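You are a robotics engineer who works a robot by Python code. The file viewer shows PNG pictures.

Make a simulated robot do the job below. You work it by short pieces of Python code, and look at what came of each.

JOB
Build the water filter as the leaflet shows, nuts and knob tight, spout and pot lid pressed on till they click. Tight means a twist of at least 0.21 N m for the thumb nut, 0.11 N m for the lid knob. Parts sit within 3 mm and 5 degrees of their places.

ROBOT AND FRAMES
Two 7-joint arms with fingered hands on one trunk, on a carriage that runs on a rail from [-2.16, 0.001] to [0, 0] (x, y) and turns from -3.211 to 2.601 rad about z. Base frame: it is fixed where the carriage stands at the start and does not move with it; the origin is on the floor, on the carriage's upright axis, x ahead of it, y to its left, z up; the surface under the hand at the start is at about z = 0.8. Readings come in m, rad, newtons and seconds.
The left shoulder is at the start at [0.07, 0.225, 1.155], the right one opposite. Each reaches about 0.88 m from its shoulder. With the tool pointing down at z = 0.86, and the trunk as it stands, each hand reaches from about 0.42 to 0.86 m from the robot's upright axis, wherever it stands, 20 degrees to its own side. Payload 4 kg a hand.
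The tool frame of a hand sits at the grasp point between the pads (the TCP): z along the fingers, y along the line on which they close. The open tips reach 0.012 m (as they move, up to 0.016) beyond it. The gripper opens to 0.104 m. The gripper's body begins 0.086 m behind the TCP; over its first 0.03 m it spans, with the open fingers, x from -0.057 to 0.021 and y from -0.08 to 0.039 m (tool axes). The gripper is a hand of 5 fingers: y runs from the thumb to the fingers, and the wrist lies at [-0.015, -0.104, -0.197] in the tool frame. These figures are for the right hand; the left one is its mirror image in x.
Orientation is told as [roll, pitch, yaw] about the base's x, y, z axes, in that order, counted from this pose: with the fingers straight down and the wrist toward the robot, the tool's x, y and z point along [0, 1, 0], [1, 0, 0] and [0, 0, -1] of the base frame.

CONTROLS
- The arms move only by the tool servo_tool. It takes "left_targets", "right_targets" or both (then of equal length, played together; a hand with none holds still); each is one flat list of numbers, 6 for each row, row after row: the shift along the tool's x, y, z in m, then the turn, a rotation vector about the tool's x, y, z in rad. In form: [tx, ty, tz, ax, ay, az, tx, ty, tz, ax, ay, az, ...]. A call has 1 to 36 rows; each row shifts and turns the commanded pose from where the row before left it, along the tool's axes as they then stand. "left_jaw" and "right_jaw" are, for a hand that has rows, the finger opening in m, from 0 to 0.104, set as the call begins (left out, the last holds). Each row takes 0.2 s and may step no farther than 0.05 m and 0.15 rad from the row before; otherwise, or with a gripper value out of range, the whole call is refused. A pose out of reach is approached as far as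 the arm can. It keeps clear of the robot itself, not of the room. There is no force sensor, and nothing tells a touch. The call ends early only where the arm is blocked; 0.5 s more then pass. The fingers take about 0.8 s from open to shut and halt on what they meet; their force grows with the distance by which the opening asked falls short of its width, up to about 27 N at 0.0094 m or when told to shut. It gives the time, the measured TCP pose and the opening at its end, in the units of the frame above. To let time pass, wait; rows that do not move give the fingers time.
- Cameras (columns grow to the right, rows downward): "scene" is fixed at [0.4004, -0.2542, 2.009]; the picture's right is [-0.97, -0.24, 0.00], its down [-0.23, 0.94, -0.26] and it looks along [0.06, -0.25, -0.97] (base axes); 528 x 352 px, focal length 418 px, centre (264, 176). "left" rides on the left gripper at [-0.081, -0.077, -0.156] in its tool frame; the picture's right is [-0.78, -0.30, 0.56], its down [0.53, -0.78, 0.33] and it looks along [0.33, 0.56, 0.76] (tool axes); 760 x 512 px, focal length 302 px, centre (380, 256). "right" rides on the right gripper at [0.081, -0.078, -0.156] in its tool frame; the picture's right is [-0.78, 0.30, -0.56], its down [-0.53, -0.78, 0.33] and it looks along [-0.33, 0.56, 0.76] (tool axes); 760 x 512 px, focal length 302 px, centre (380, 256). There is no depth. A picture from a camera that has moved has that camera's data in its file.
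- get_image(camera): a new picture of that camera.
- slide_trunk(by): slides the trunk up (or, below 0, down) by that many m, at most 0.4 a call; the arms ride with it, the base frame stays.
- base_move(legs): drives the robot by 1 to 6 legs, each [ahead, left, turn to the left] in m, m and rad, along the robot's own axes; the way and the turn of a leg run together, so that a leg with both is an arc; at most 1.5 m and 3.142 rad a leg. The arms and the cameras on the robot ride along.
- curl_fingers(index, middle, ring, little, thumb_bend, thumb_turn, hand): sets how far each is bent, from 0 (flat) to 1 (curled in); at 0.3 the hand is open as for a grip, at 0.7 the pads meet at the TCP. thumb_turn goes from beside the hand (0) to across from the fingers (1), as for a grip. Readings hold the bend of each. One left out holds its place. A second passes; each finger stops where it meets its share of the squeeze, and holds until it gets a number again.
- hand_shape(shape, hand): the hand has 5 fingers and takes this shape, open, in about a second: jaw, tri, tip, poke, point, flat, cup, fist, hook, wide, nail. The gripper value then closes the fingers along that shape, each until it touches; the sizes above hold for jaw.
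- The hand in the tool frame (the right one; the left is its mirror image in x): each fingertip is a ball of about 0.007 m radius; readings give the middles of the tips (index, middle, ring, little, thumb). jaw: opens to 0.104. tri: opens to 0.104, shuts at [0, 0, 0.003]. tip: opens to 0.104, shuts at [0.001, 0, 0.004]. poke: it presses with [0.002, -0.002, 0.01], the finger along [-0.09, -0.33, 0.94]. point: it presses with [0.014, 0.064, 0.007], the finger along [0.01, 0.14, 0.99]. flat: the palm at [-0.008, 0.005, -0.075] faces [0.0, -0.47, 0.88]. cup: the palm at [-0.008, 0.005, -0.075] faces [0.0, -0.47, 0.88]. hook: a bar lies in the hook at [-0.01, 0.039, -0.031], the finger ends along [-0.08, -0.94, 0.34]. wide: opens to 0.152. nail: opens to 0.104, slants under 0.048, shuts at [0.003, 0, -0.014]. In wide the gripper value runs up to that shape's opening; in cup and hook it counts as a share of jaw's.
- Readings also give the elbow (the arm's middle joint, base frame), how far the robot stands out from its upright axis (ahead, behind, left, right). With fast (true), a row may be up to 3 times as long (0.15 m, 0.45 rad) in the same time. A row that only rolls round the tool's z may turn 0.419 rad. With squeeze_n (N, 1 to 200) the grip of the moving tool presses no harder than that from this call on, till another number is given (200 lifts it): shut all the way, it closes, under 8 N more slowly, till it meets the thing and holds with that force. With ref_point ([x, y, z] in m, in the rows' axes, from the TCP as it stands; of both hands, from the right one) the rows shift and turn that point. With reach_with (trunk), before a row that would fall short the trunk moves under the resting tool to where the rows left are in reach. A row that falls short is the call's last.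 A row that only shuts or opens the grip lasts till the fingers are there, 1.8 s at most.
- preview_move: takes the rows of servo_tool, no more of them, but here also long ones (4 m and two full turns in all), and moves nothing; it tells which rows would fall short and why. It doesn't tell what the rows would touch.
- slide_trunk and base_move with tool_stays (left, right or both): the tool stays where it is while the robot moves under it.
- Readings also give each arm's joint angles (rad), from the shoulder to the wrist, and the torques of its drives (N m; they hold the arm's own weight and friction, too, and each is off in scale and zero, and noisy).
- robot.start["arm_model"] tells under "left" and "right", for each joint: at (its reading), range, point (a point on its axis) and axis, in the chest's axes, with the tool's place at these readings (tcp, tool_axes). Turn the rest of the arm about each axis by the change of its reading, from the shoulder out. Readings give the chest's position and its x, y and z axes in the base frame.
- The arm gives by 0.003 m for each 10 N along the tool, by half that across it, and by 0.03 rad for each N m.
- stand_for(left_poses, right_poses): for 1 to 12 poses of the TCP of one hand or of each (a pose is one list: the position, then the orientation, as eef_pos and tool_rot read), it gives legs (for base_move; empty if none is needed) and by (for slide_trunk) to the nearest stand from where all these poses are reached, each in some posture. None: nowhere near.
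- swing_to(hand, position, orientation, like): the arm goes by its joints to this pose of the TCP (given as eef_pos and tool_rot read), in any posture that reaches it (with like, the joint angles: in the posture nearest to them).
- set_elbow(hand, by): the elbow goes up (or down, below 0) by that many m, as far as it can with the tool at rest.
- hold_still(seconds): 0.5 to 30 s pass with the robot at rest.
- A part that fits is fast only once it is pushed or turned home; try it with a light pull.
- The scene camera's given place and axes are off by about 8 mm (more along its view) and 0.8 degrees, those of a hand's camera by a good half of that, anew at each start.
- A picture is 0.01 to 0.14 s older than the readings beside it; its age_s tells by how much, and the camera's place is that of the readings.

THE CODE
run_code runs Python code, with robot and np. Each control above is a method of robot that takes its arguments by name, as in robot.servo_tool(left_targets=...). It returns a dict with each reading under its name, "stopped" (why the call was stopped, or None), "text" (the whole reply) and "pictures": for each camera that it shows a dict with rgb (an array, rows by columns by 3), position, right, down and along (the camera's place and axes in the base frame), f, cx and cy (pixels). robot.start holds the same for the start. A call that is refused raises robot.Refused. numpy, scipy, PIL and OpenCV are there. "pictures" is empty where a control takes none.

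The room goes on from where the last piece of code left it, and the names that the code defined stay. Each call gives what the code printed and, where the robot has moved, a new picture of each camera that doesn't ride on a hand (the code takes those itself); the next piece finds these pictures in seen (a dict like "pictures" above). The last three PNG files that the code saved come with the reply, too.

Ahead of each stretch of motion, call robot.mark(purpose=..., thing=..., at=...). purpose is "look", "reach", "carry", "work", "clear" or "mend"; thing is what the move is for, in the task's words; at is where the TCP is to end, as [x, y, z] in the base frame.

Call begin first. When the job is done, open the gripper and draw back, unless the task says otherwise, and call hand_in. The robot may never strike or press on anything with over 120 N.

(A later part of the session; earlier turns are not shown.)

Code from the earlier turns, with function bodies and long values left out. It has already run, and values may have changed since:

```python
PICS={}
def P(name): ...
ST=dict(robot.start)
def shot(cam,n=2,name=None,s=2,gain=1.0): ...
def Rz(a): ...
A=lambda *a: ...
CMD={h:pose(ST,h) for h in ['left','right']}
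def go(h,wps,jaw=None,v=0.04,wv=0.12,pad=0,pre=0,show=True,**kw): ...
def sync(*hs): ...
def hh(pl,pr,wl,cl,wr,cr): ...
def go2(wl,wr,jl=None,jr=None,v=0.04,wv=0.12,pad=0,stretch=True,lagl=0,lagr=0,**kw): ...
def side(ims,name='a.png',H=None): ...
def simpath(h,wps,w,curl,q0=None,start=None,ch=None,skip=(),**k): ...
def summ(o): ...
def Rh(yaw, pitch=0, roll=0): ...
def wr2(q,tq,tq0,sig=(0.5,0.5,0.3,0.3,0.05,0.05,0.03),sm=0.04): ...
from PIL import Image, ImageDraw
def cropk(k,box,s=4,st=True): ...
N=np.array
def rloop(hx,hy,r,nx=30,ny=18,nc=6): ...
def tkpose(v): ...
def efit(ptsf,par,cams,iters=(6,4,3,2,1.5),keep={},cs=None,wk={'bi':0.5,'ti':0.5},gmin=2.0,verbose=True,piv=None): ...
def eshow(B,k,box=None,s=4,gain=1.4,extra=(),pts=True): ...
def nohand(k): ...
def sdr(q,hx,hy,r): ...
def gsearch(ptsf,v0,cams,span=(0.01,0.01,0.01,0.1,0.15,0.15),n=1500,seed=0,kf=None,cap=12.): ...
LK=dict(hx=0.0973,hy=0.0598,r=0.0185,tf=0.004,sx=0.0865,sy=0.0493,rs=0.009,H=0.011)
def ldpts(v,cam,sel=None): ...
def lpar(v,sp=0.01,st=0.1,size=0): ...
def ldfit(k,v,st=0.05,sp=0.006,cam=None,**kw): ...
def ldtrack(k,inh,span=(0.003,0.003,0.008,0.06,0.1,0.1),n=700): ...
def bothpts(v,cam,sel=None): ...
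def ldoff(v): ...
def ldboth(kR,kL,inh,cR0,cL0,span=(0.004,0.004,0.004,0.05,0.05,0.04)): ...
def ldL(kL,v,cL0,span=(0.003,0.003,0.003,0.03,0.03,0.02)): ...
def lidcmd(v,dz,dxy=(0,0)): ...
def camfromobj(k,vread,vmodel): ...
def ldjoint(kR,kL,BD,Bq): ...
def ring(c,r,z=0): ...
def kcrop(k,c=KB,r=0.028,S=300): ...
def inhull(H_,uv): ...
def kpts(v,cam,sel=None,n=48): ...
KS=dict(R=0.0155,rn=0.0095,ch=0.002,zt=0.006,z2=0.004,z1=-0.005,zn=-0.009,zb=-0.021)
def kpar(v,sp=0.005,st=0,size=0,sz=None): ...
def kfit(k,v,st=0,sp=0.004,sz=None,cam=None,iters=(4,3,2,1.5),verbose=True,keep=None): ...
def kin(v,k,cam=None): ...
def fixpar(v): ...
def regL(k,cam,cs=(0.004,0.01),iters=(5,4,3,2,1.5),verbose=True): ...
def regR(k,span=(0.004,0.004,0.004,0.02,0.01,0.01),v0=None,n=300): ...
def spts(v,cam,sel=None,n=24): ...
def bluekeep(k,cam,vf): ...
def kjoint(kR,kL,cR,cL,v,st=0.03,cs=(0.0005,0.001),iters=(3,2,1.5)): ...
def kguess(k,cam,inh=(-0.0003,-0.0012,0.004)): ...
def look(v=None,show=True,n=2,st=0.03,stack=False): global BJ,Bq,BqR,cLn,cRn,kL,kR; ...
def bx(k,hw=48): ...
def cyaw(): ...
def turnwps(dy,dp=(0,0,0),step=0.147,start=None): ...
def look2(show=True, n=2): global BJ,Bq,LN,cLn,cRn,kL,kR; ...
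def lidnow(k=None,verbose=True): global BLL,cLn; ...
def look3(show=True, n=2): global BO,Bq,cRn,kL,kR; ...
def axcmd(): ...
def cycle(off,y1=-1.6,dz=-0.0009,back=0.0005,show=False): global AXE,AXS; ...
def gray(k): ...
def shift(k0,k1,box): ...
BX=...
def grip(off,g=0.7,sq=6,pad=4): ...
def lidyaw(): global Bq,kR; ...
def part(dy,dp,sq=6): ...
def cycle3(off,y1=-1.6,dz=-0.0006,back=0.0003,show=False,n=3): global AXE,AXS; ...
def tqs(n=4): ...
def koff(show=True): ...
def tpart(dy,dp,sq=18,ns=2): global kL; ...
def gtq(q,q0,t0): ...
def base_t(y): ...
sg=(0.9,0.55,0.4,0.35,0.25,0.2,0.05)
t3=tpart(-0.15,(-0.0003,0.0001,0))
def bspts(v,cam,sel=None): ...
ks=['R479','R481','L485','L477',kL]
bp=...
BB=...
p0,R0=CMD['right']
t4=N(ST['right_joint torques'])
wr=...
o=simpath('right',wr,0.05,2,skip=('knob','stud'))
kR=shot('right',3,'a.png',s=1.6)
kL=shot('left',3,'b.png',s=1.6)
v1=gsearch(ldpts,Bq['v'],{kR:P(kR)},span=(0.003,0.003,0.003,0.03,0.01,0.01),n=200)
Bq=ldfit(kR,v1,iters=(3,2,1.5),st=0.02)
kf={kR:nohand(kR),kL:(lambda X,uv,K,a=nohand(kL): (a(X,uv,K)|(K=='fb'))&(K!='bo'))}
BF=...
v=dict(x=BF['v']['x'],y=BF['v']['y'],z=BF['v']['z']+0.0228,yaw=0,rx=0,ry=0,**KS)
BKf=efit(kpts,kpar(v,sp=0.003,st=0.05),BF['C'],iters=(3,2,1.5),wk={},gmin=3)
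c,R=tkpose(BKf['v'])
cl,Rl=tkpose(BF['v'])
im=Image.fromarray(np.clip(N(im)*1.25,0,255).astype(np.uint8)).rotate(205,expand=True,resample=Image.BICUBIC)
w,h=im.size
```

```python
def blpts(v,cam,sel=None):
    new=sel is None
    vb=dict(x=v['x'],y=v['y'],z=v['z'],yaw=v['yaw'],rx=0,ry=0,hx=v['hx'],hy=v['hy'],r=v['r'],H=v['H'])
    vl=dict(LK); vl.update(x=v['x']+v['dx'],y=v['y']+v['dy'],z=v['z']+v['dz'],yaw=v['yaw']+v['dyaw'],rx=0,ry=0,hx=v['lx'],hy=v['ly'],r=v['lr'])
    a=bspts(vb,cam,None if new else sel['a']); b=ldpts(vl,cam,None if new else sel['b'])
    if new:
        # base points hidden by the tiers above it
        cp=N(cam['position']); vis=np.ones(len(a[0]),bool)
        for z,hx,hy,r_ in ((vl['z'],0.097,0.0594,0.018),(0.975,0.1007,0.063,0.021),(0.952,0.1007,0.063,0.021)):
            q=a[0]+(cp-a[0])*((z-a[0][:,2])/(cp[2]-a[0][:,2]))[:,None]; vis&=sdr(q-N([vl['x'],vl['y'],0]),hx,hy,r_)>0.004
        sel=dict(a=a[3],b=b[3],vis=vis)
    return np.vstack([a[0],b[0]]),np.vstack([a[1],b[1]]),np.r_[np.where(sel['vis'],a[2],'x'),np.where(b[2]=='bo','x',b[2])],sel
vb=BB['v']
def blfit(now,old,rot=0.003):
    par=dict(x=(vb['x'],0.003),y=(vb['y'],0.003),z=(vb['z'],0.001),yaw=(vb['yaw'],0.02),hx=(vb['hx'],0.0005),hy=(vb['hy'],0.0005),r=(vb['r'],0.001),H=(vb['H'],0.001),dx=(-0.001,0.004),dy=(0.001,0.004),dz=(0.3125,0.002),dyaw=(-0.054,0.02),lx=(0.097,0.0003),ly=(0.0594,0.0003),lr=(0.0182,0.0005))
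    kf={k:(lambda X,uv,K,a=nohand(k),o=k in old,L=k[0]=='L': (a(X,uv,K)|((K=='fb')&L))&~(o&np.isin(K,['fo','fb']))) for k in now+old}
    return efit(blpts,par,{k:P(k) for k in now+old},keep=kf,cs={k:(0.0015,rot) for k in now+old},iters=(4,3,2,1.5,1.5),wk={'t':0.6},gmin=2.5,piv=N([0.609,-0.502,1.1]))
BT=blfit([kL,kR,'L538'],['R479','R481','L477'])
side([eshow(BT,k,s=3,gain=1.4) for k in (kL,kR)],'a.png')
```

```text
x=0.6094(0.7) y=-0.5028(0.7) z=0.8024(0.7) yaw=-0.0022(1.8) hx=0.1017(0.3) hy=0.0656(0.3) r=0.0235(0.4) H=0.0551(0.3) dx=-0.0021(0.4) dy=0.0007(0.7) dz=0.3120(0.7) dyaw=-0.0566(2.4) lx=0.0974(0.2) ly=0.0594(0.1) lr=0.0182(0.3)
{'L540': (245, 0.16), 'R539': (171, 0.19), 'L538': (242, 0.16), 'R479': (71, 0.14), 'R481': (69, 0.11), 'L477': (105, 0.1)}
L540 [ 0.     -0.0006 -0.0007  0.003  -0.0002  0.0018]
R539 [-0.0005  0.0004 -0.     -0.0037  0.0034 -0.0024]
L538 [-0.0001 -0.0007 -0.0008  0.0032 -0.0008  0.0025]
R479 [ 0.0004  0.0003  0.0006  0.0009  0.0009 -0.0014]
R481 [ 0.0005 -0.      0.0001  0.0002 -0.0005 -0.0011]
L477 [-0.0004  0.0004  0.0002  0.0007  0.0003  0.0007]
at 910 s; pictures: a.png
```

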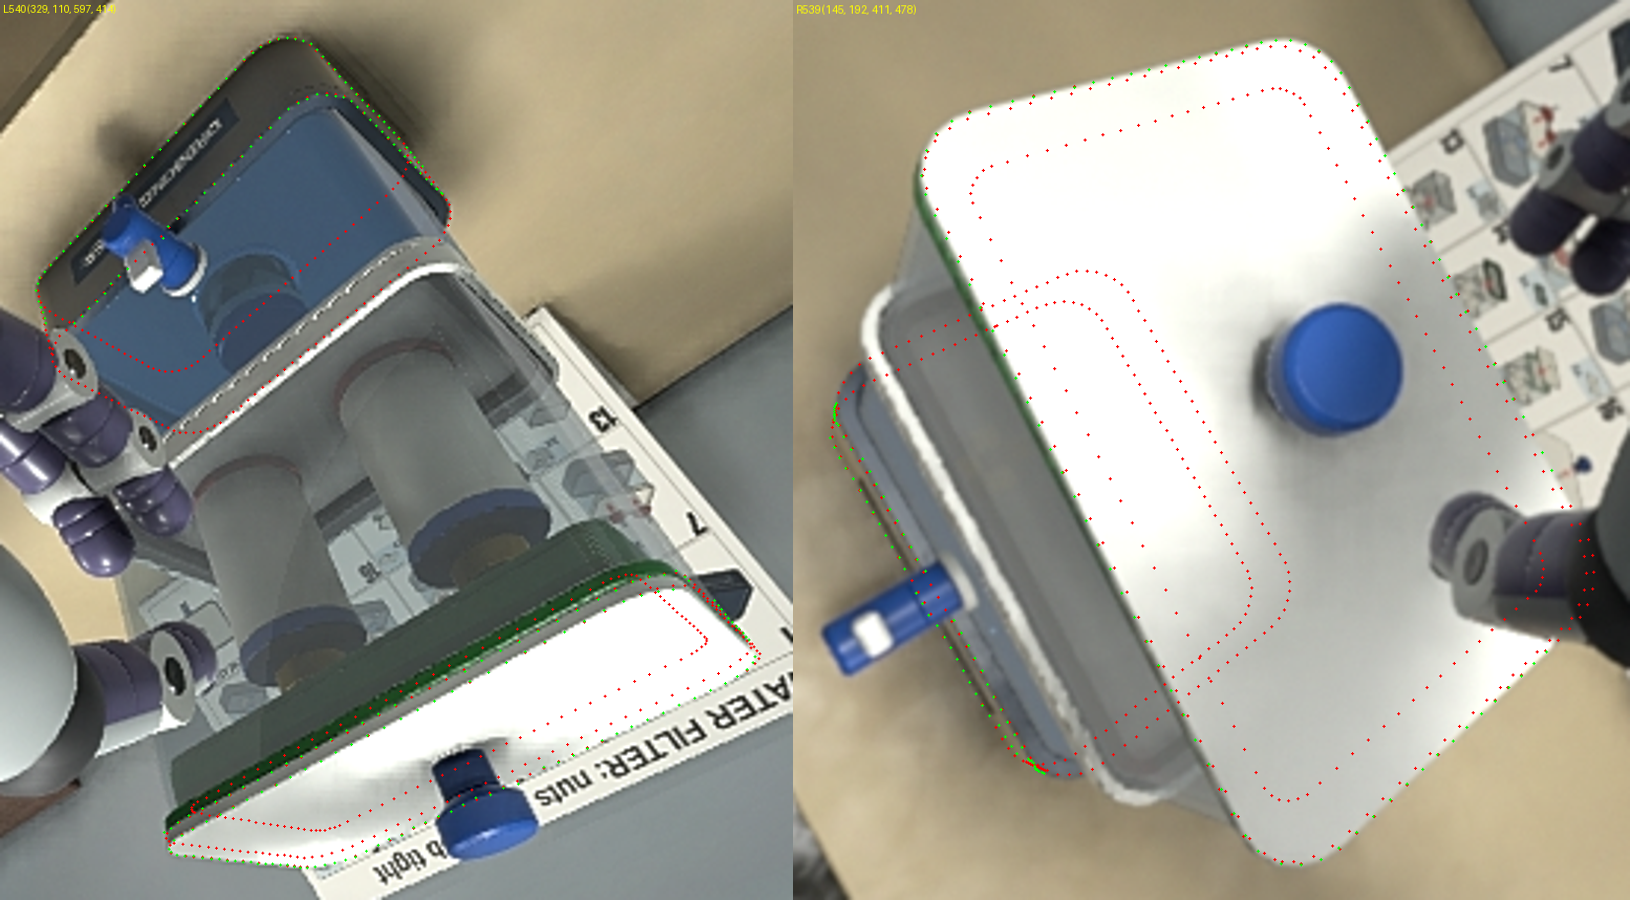

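```python
def plpts(v,cam,sel=None):
    c,R=tkpose(v); cp=R.T@(N(cam['position'])-c); X=[];T=[];K=[]; new=sel is None; sel={} if new else sel
    o,t=rloop(v['hx'],v['hy'],v['r'],26,16,8); nrm=np.c_[t[:,1],-t[:,0]]
    for nm,z in (('pb',-v['H']),('pt',0)):
        p=np.c_[o,np.full(len(o),z)]; f_=((cp[:2]-o)*nrm).sum(1)/np.linalg.norm(cp-p,axis=1)
        if new: sel[nm]=f_>0.02
        X.append(p); T.append(np.c_[t,np.zeros(len(o))]); K+= [nm if q else 'x' for q in sel[nm]]
    return np.vstack(X)@R.T+c,np.vstack(T)@R.T,N(K),sel
def allpts(v,cam,sel=None):
    new=sel is None; a=blpts(v,cam,None if new else sel['a'])
    vp=dict(x=v['x']+v['px'],y=v['y']+v['py'],z=v['z']+v['pz'],yaw=v['yaw']+v['pyaw'],rx=0,ry=0,hx=v['phx'],hy=v['phy'],r=v['pr'],H=v['pH'])
    b=plpts(vp,cam,None if new else sel['b'])
    if new:
        cp=N(cam['position']); z=v['z']+v['dz']; q=b[0]+(cp-b[0])*((z-b[0][:,2])/(cp[2]-b[0][:,2]))[:,None]
        sel=dict(a=a[3],b=b[3],vis=(sdr(q-N([v['x'],v['y'],0]),0.097,0.0594,0.018)>0.006)|(cp[2]<z))
    return np.vstack([a[0],b[0]]),np.vstack([a[1],b[1]]),np.r_[a[2],np.where(sel['vis'],b[2],'x')],sel
def allfit(now,old,rot=0.003):
    par=dict(x=(vb['x'],0.003),y=(vb['y'],0.003),z=(vb['z'],0.001),yaw=(vb['yaw'],0.02),hx=(vb['hx'],0.0008),hy=(vb['hy'],0.0008),r=(vb['r'],0.001),H=(vb['H'],0.001),dx=(-0.001,0.004),dy=(0.001,0.004),dz=(0.3125,0.002),dyaw=(-0.054,0.02),lx=(0.097,0.0003),ly=(0.0594,0.0003),lr=(0.0182,0.0005),
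             px=(-0.0005,0.003),py=(0.001,0.003),pz=(0.174,0.002),pyaw=(-0.02,0.02),phx=(0.1007,0.0006),phy=(0.0629,0.0006),pr=(0.0216,0.001),pH=(0.018,0.004))
    kf={k:(lambda X,uv,K,a=nohand(k) if k[0]!='S' else (lambda X,uv,K:np.ones(len(X),bool)),o=k in old,L=k[0]=='L': (a(X,uv,K)|((K=='fb')&L))&~(o&np.isin(K,['fo','fb']))) for k in now+old}
    return efit(allpts,par,{k:P(k) for k in now+old},keep=kf,cs={k:((0.0015,rot) if k[0]!='S' else (0.004,0.004)) for k in now+old},iters=(4,3,2,1.5,1.5),wk={'t':0.6,'pb':0.6},gmin=2.5,piv=N([0.609,-0.502,1.0]))
BT=allfit([kL,kR],['R479','R481','L477','L485','R478','R527'])
side([eshow(BT,k,s=3,gain=1.4) for k in (kL,kR,'R479')],'a.png')
side([eshow(BT,k,s=3,gain=1.4) for k in ('L477','R478','R527')],'b.png')
```

```text
x=0.6095(0.6) y=-0.5031(0.6) z=0.8022(0.7) yaw=-0.0024(1.6) hx=0.1020(0.2) hy=0.0656(0.2) r=0.0235(0.4) H=0.0551(0.3) dx=-0.0015(0.4) dy=0.0010(0.5) dz=0.3121(0.7) dyaw=-0.0537(2.3) lx=0.0973(0.2) ly=0.0594(0.2) lr=0.0180(0.3) px=-0.0012(0.3) py=0.0010(0.3) pz=0.1745(0.5) pyaw=-0.0162(1.7) phx=0.1001(0.3) phy=0.0626(0.3) pr=0.0213(0.5) pH=0.0155(0.2)
{'L540': (323, 0.16), 'R539': (207, 0.2), 'R479': (82, 0.17), 'R481': (69, 0.13), 'L477': (188, 0.12), 'L485': (201, 0.16), 'R478': (106, 0.21), 'R527': (108, 0.39)}
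L540 [ 0.0006 -0.0007 -0.001   0.0034  0.0006  0.0013]
R539 [ 0.     -0.0001 -0.0004 -0.0044  0.0018  0.0004]
R479 [ 0.0001  0.      0.0004  0.0016  0.0006 -0.0013]
R481 [ 0.0005 -0.0003 -0.0001  0.0003 -0.0003 -0.0011]
L477 [0.     0.0004 0.0006 0.0013 0.0002 0.0005]
L485 [ 0.0005  0.0003 -0.0001  0.0003  0.0002 -0.0004]
R478 [-0.001  -0.      0.0003 -0.0022  0.0009 -0.0008]
R527 [-0.0009  0.0003  0.     -0.0007 -0.0001  0.0015]
at 910 s; pictures: a.png, b.png
```

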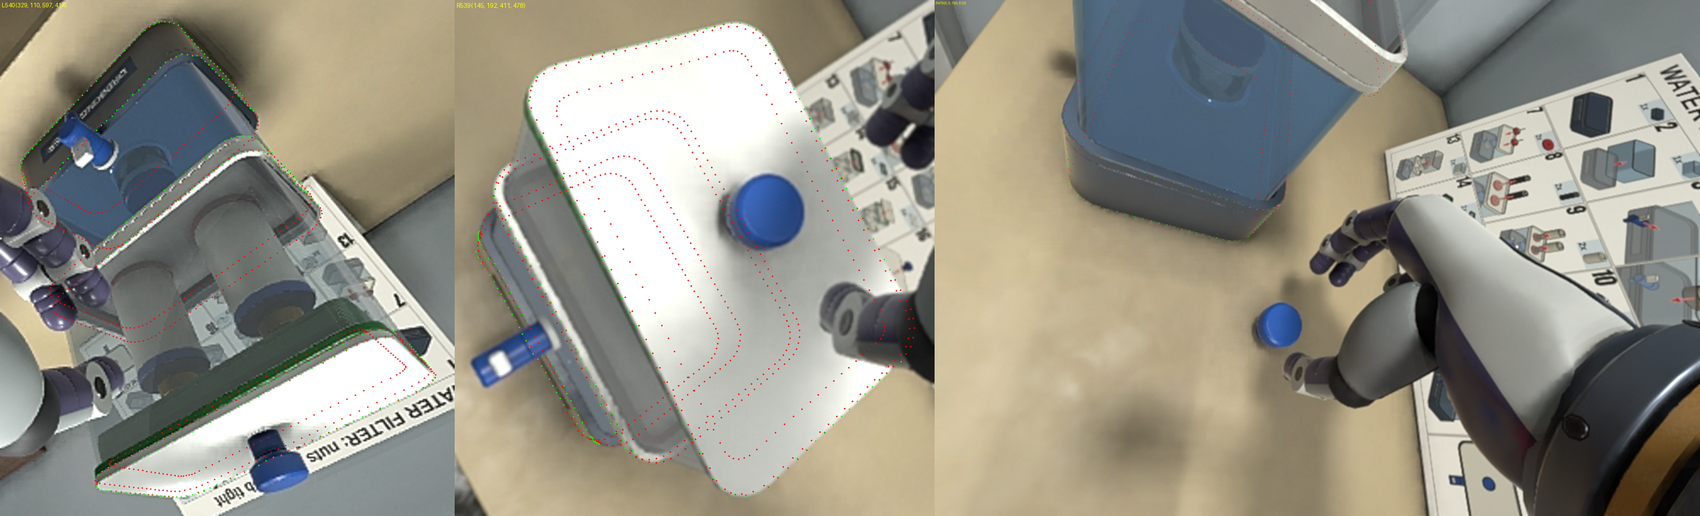

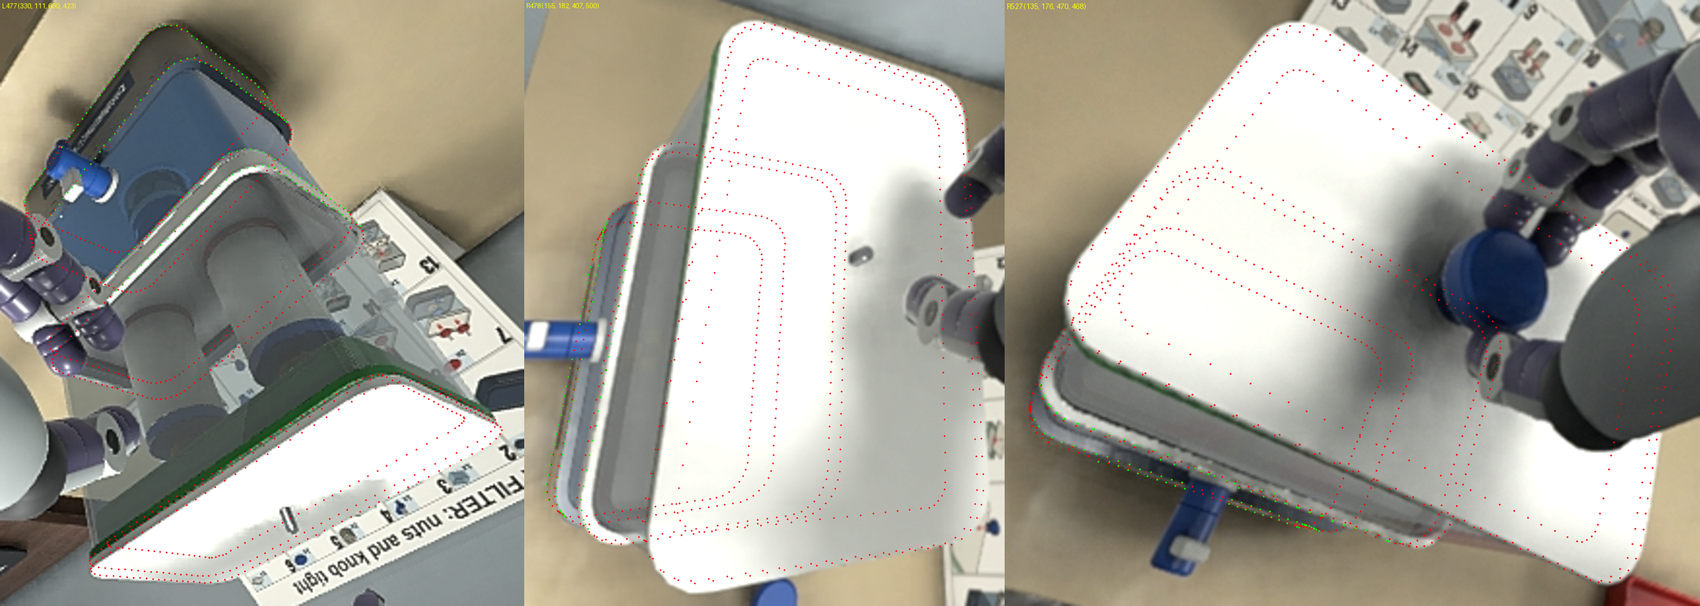

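```python
sync('left')
pl,Rl_=CMD['left']
wl=[(A(0.60,-0.255,1.11),Rl_,0.015)]
wr=[(A(0.53,-0.495,1.215),Rh(-0.8,0.02),0.03),(A(0.43,-0.47,1.21),Rh(-0.6,0.02),0.03)]
ol=simpath('left',wl,0.08,2); summ(ol); o=simpath('right',wr,0.08,2); summ(o)
print(hh(wl[-1][:2],wr[-1][:2],0.08,2,0.08,2)[:1])
assert min(t[5][0] for t in ol)>30 and min(t[5][0] for t in o)>30 and max(t[3] for t in ol+o)<0.002
robot.mark(purpose='clear',thing='water filter',at=[0.43,-0.47,1.21])
r=go2(wl,wr,jl=0.08,jr=0.08,pad=1)
kR=shot('right',3,'a.png',s=1.6); kL=shot('left',3,'b.png',s=1.6); kS=shot('scene',3,'c.png',s=2.5)
```

```text
n 5 min clear (127, 'thumb', 'lid') maxerr 0.0 max dq 0.09 q4max 1.26 end q [ 1.31  0.27 -0.94  1.26  1.58 -1.32  2.56] el [0.46 0.18 1.11] min el z 1.112
n 6 min clear (83, 'index', 'stud') maxerr 0.0 max dq 0.13 q4max 1.82 end q [ 1.81  1.05 -1.19  1.82  1.24 -1.77  0.96] el [ 0.1  -0.56  1.24] min el z 1.238
[(250, 'thumb', 'index')]
left t 911.5 pos [ 0.6    -0.256   1.1095] err mm [ 0.  -1.  -0.5] rot err [ 0.     0.    -0.001] w 0.0813 
  q [1.286, 0.279, -0.932, 1.278, 1.564, -1.321, 2.553] el [0.4597, 0.1818, 1.1138]
right t 911.5 pos [ 0.4343 -0.4742  1.2032] err mm [ 4.3 -4.2 -6.8] rot err [-0.003  0.003 -0.013] w 0.0786 
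  q [1.585, 1.002, -0.934, 1.836, 1.121, -1.868, 0.93] el [0.1145, -0.5575, 1.2091]
pic R541
pic L542
pic S543
at 912 s; pictures: scene, a.png, b.png, c.png
```

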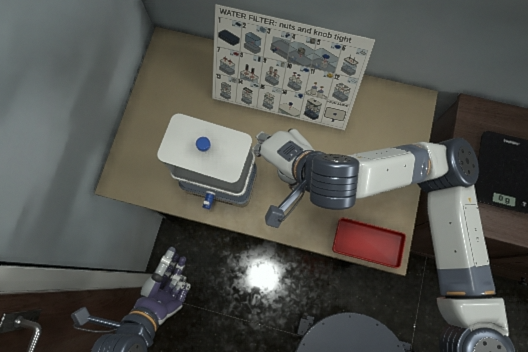

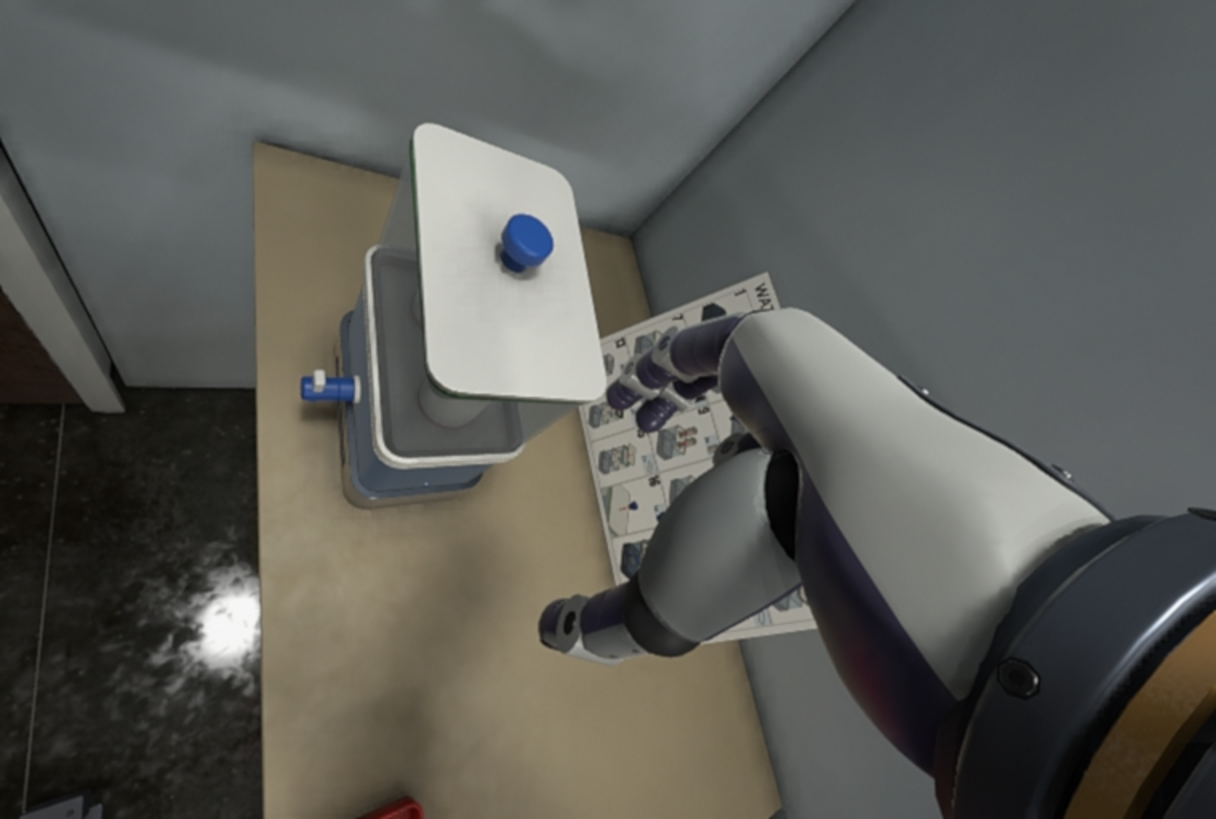

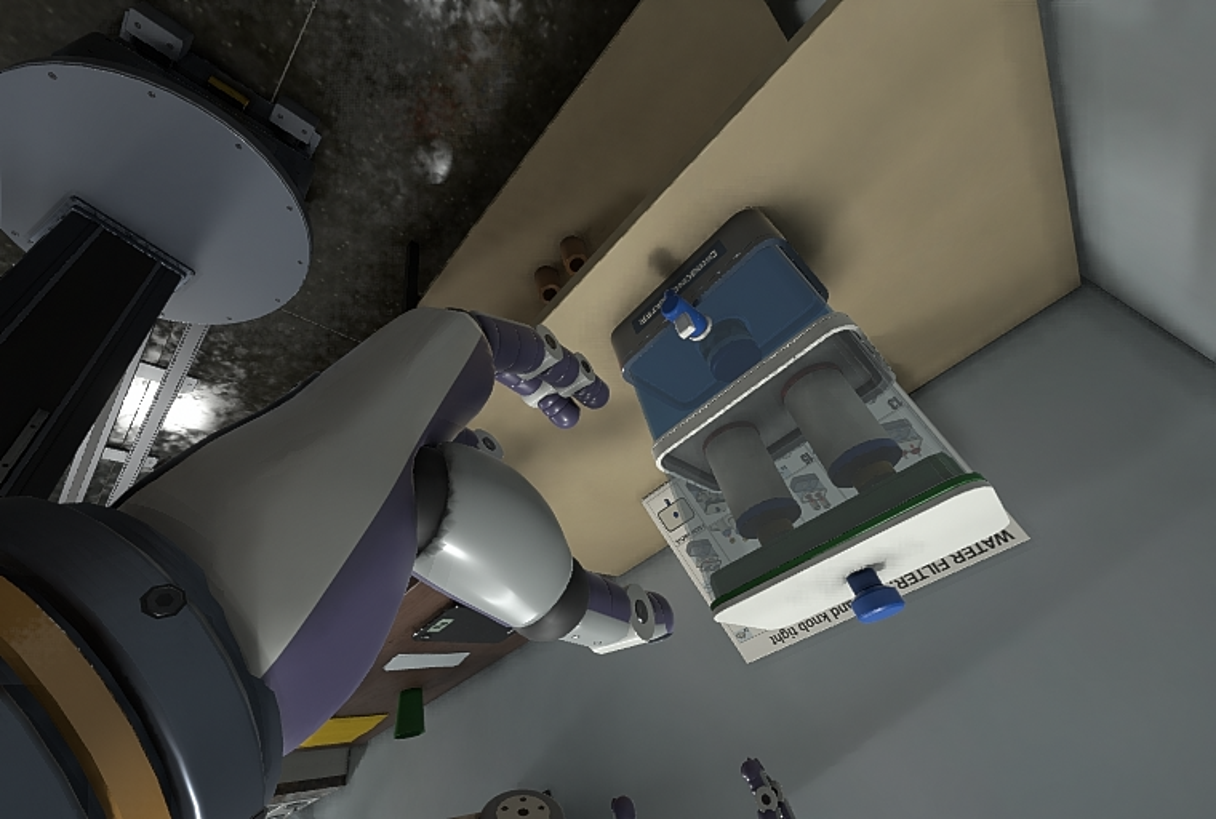

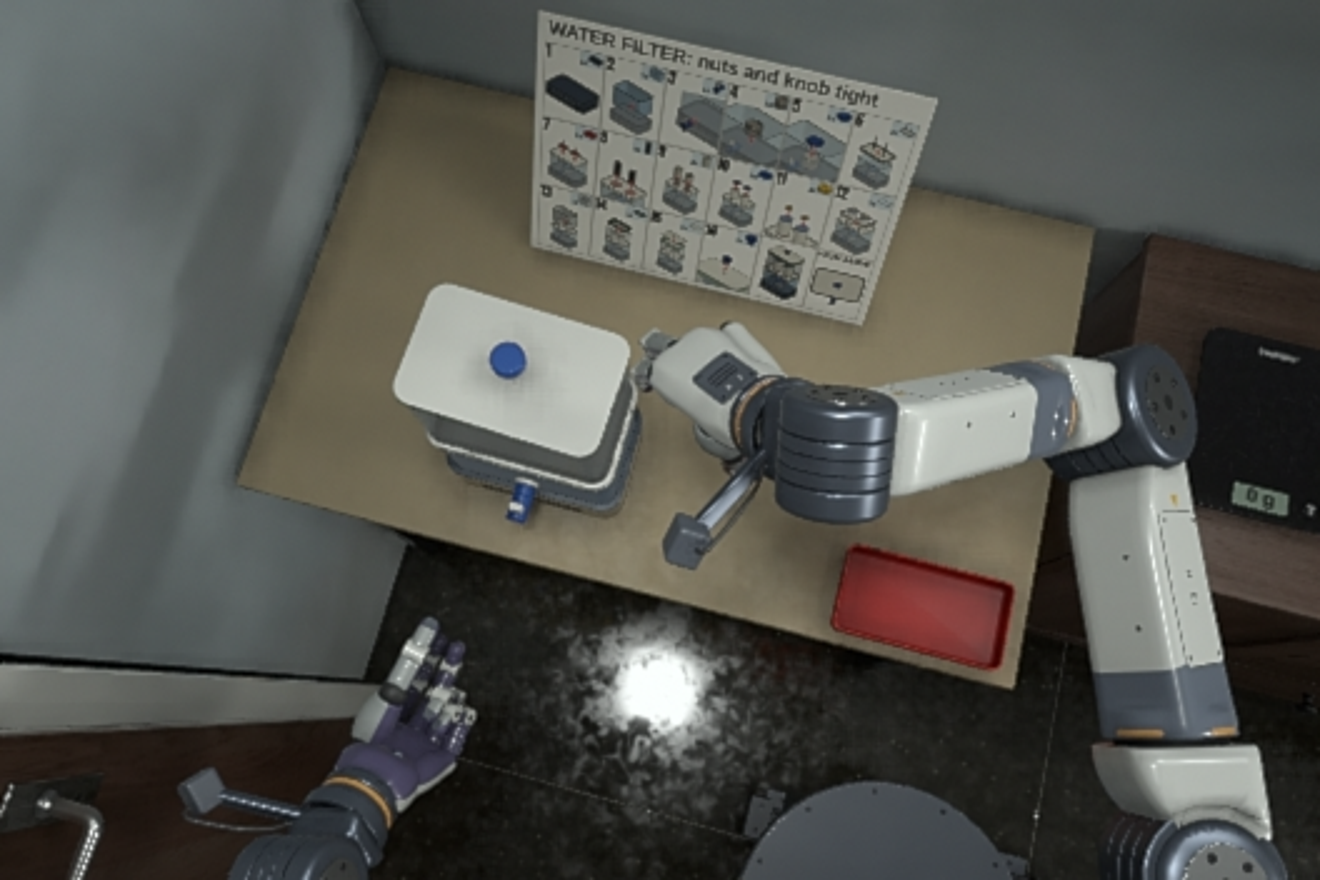

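```python
BT=allfit([kL,kR,'L540','R539'],['R479','L477'])
s0=Image.fromarray(robot.start['pictures']['scene']['rgb']); s1=Image.fromarray(PICS[kS]['rgb'].astype(np.uint8))
side([s0,s1],'a.png',H=560)
side([eshow(BT,kR,s=3.5,gain=1.3),cropk(kL,(370,115,650,405),s=3,st=False).rotate(180)],'b.png')
```

```text
x=0.6093(0.6) y=-0.5029(0.7) z=0.8022(0.7) yaw=-0.0026(1.8) hx=0.1029(0.2) hy=0.0654(0.2) r=0.0239(0.4) H=0.0550(0.3) dx=-0.0023(0.2) dy=0.0006(0.5) dz=0.3133(0.6) dyaw=-0.0542(1.9) lx=0.0969(0.2) ly=0.0592(0.1) lr=0.0179(0.3) px=-0.0010(0.2) py=0.0007(0.3) pz=0.1751(0.4) pyaw=-0.0187(2.0) phx=0.1006(0.2) phy=0.0625(0.3) pr=0.0217(0.4) pH=0.0158(0.1)
{'L542': (313, 0.12), 'R541': (306, 0.18), 'L540': (330, 0.15), 'R539': (205, 0.17), 'R479': (98, 0.18), 'L477': (187, 0.11)}
L542 [-0.0003 -0.0008 -0.0004  0.0054  0.0011 -0.0007]
R541 [-0.0005  0.0005 -0.0007 -0.002  -0.0027  0.0027]
L540 [0.0013 0.0001 0.0005 0.0048 0.001  0.0006]
R539 [-0.0009 -0.0004 -0.0002 -0.0024  0.0008 -0.0005]
R479 [-0.0002 -0.0001 -0.0008  0.003   0.0008 -0.0017]
L477 [ 0.0006  0.0005  0.0014  0.0032 -0.0007 -0.0004]
at 912 s; pictures: a.png, b.png
```

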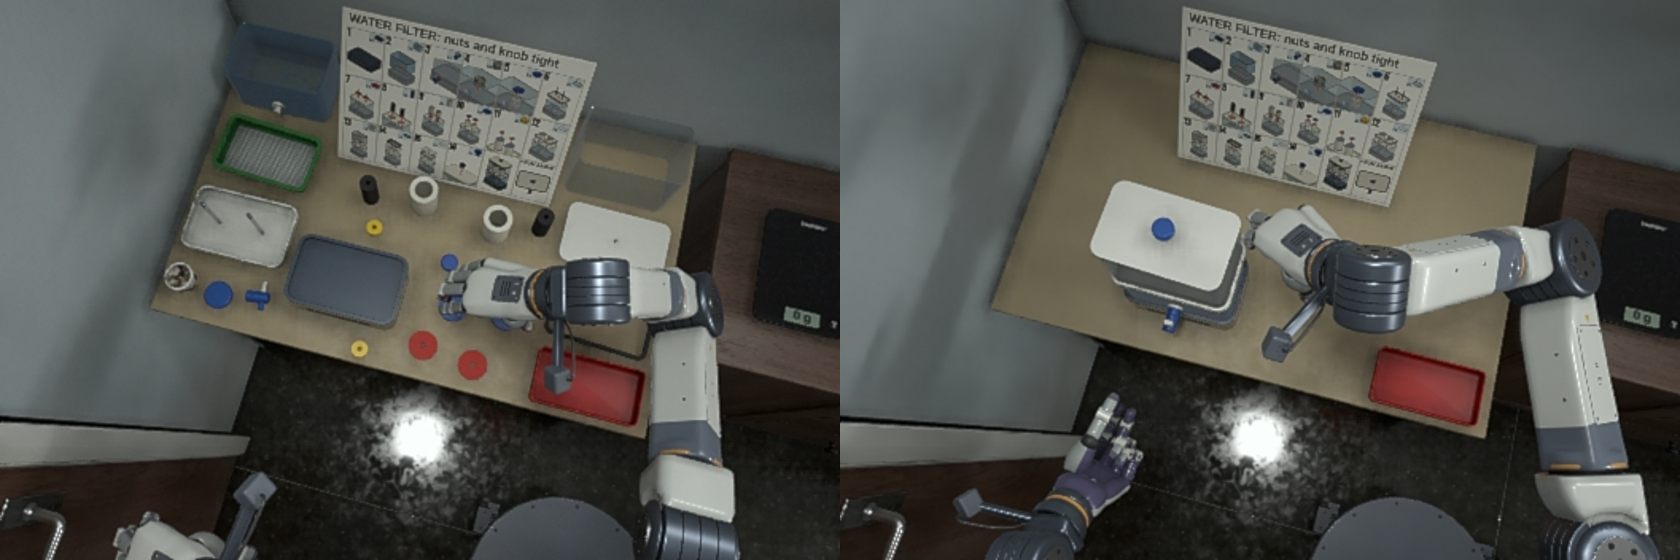

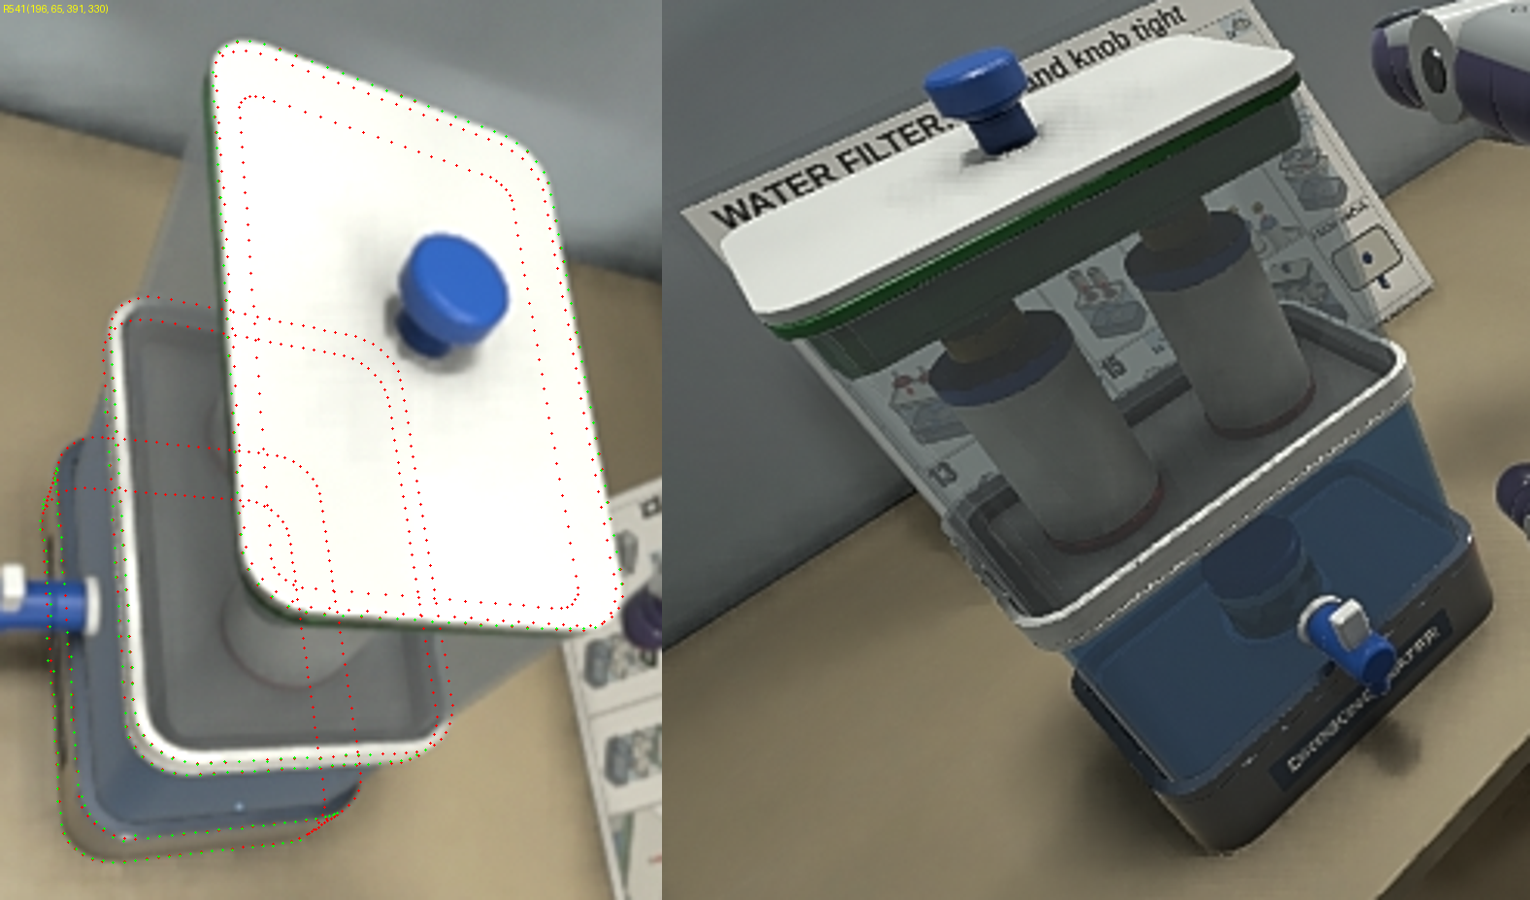

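Request:
hand_in()

```text
Handed in.
```

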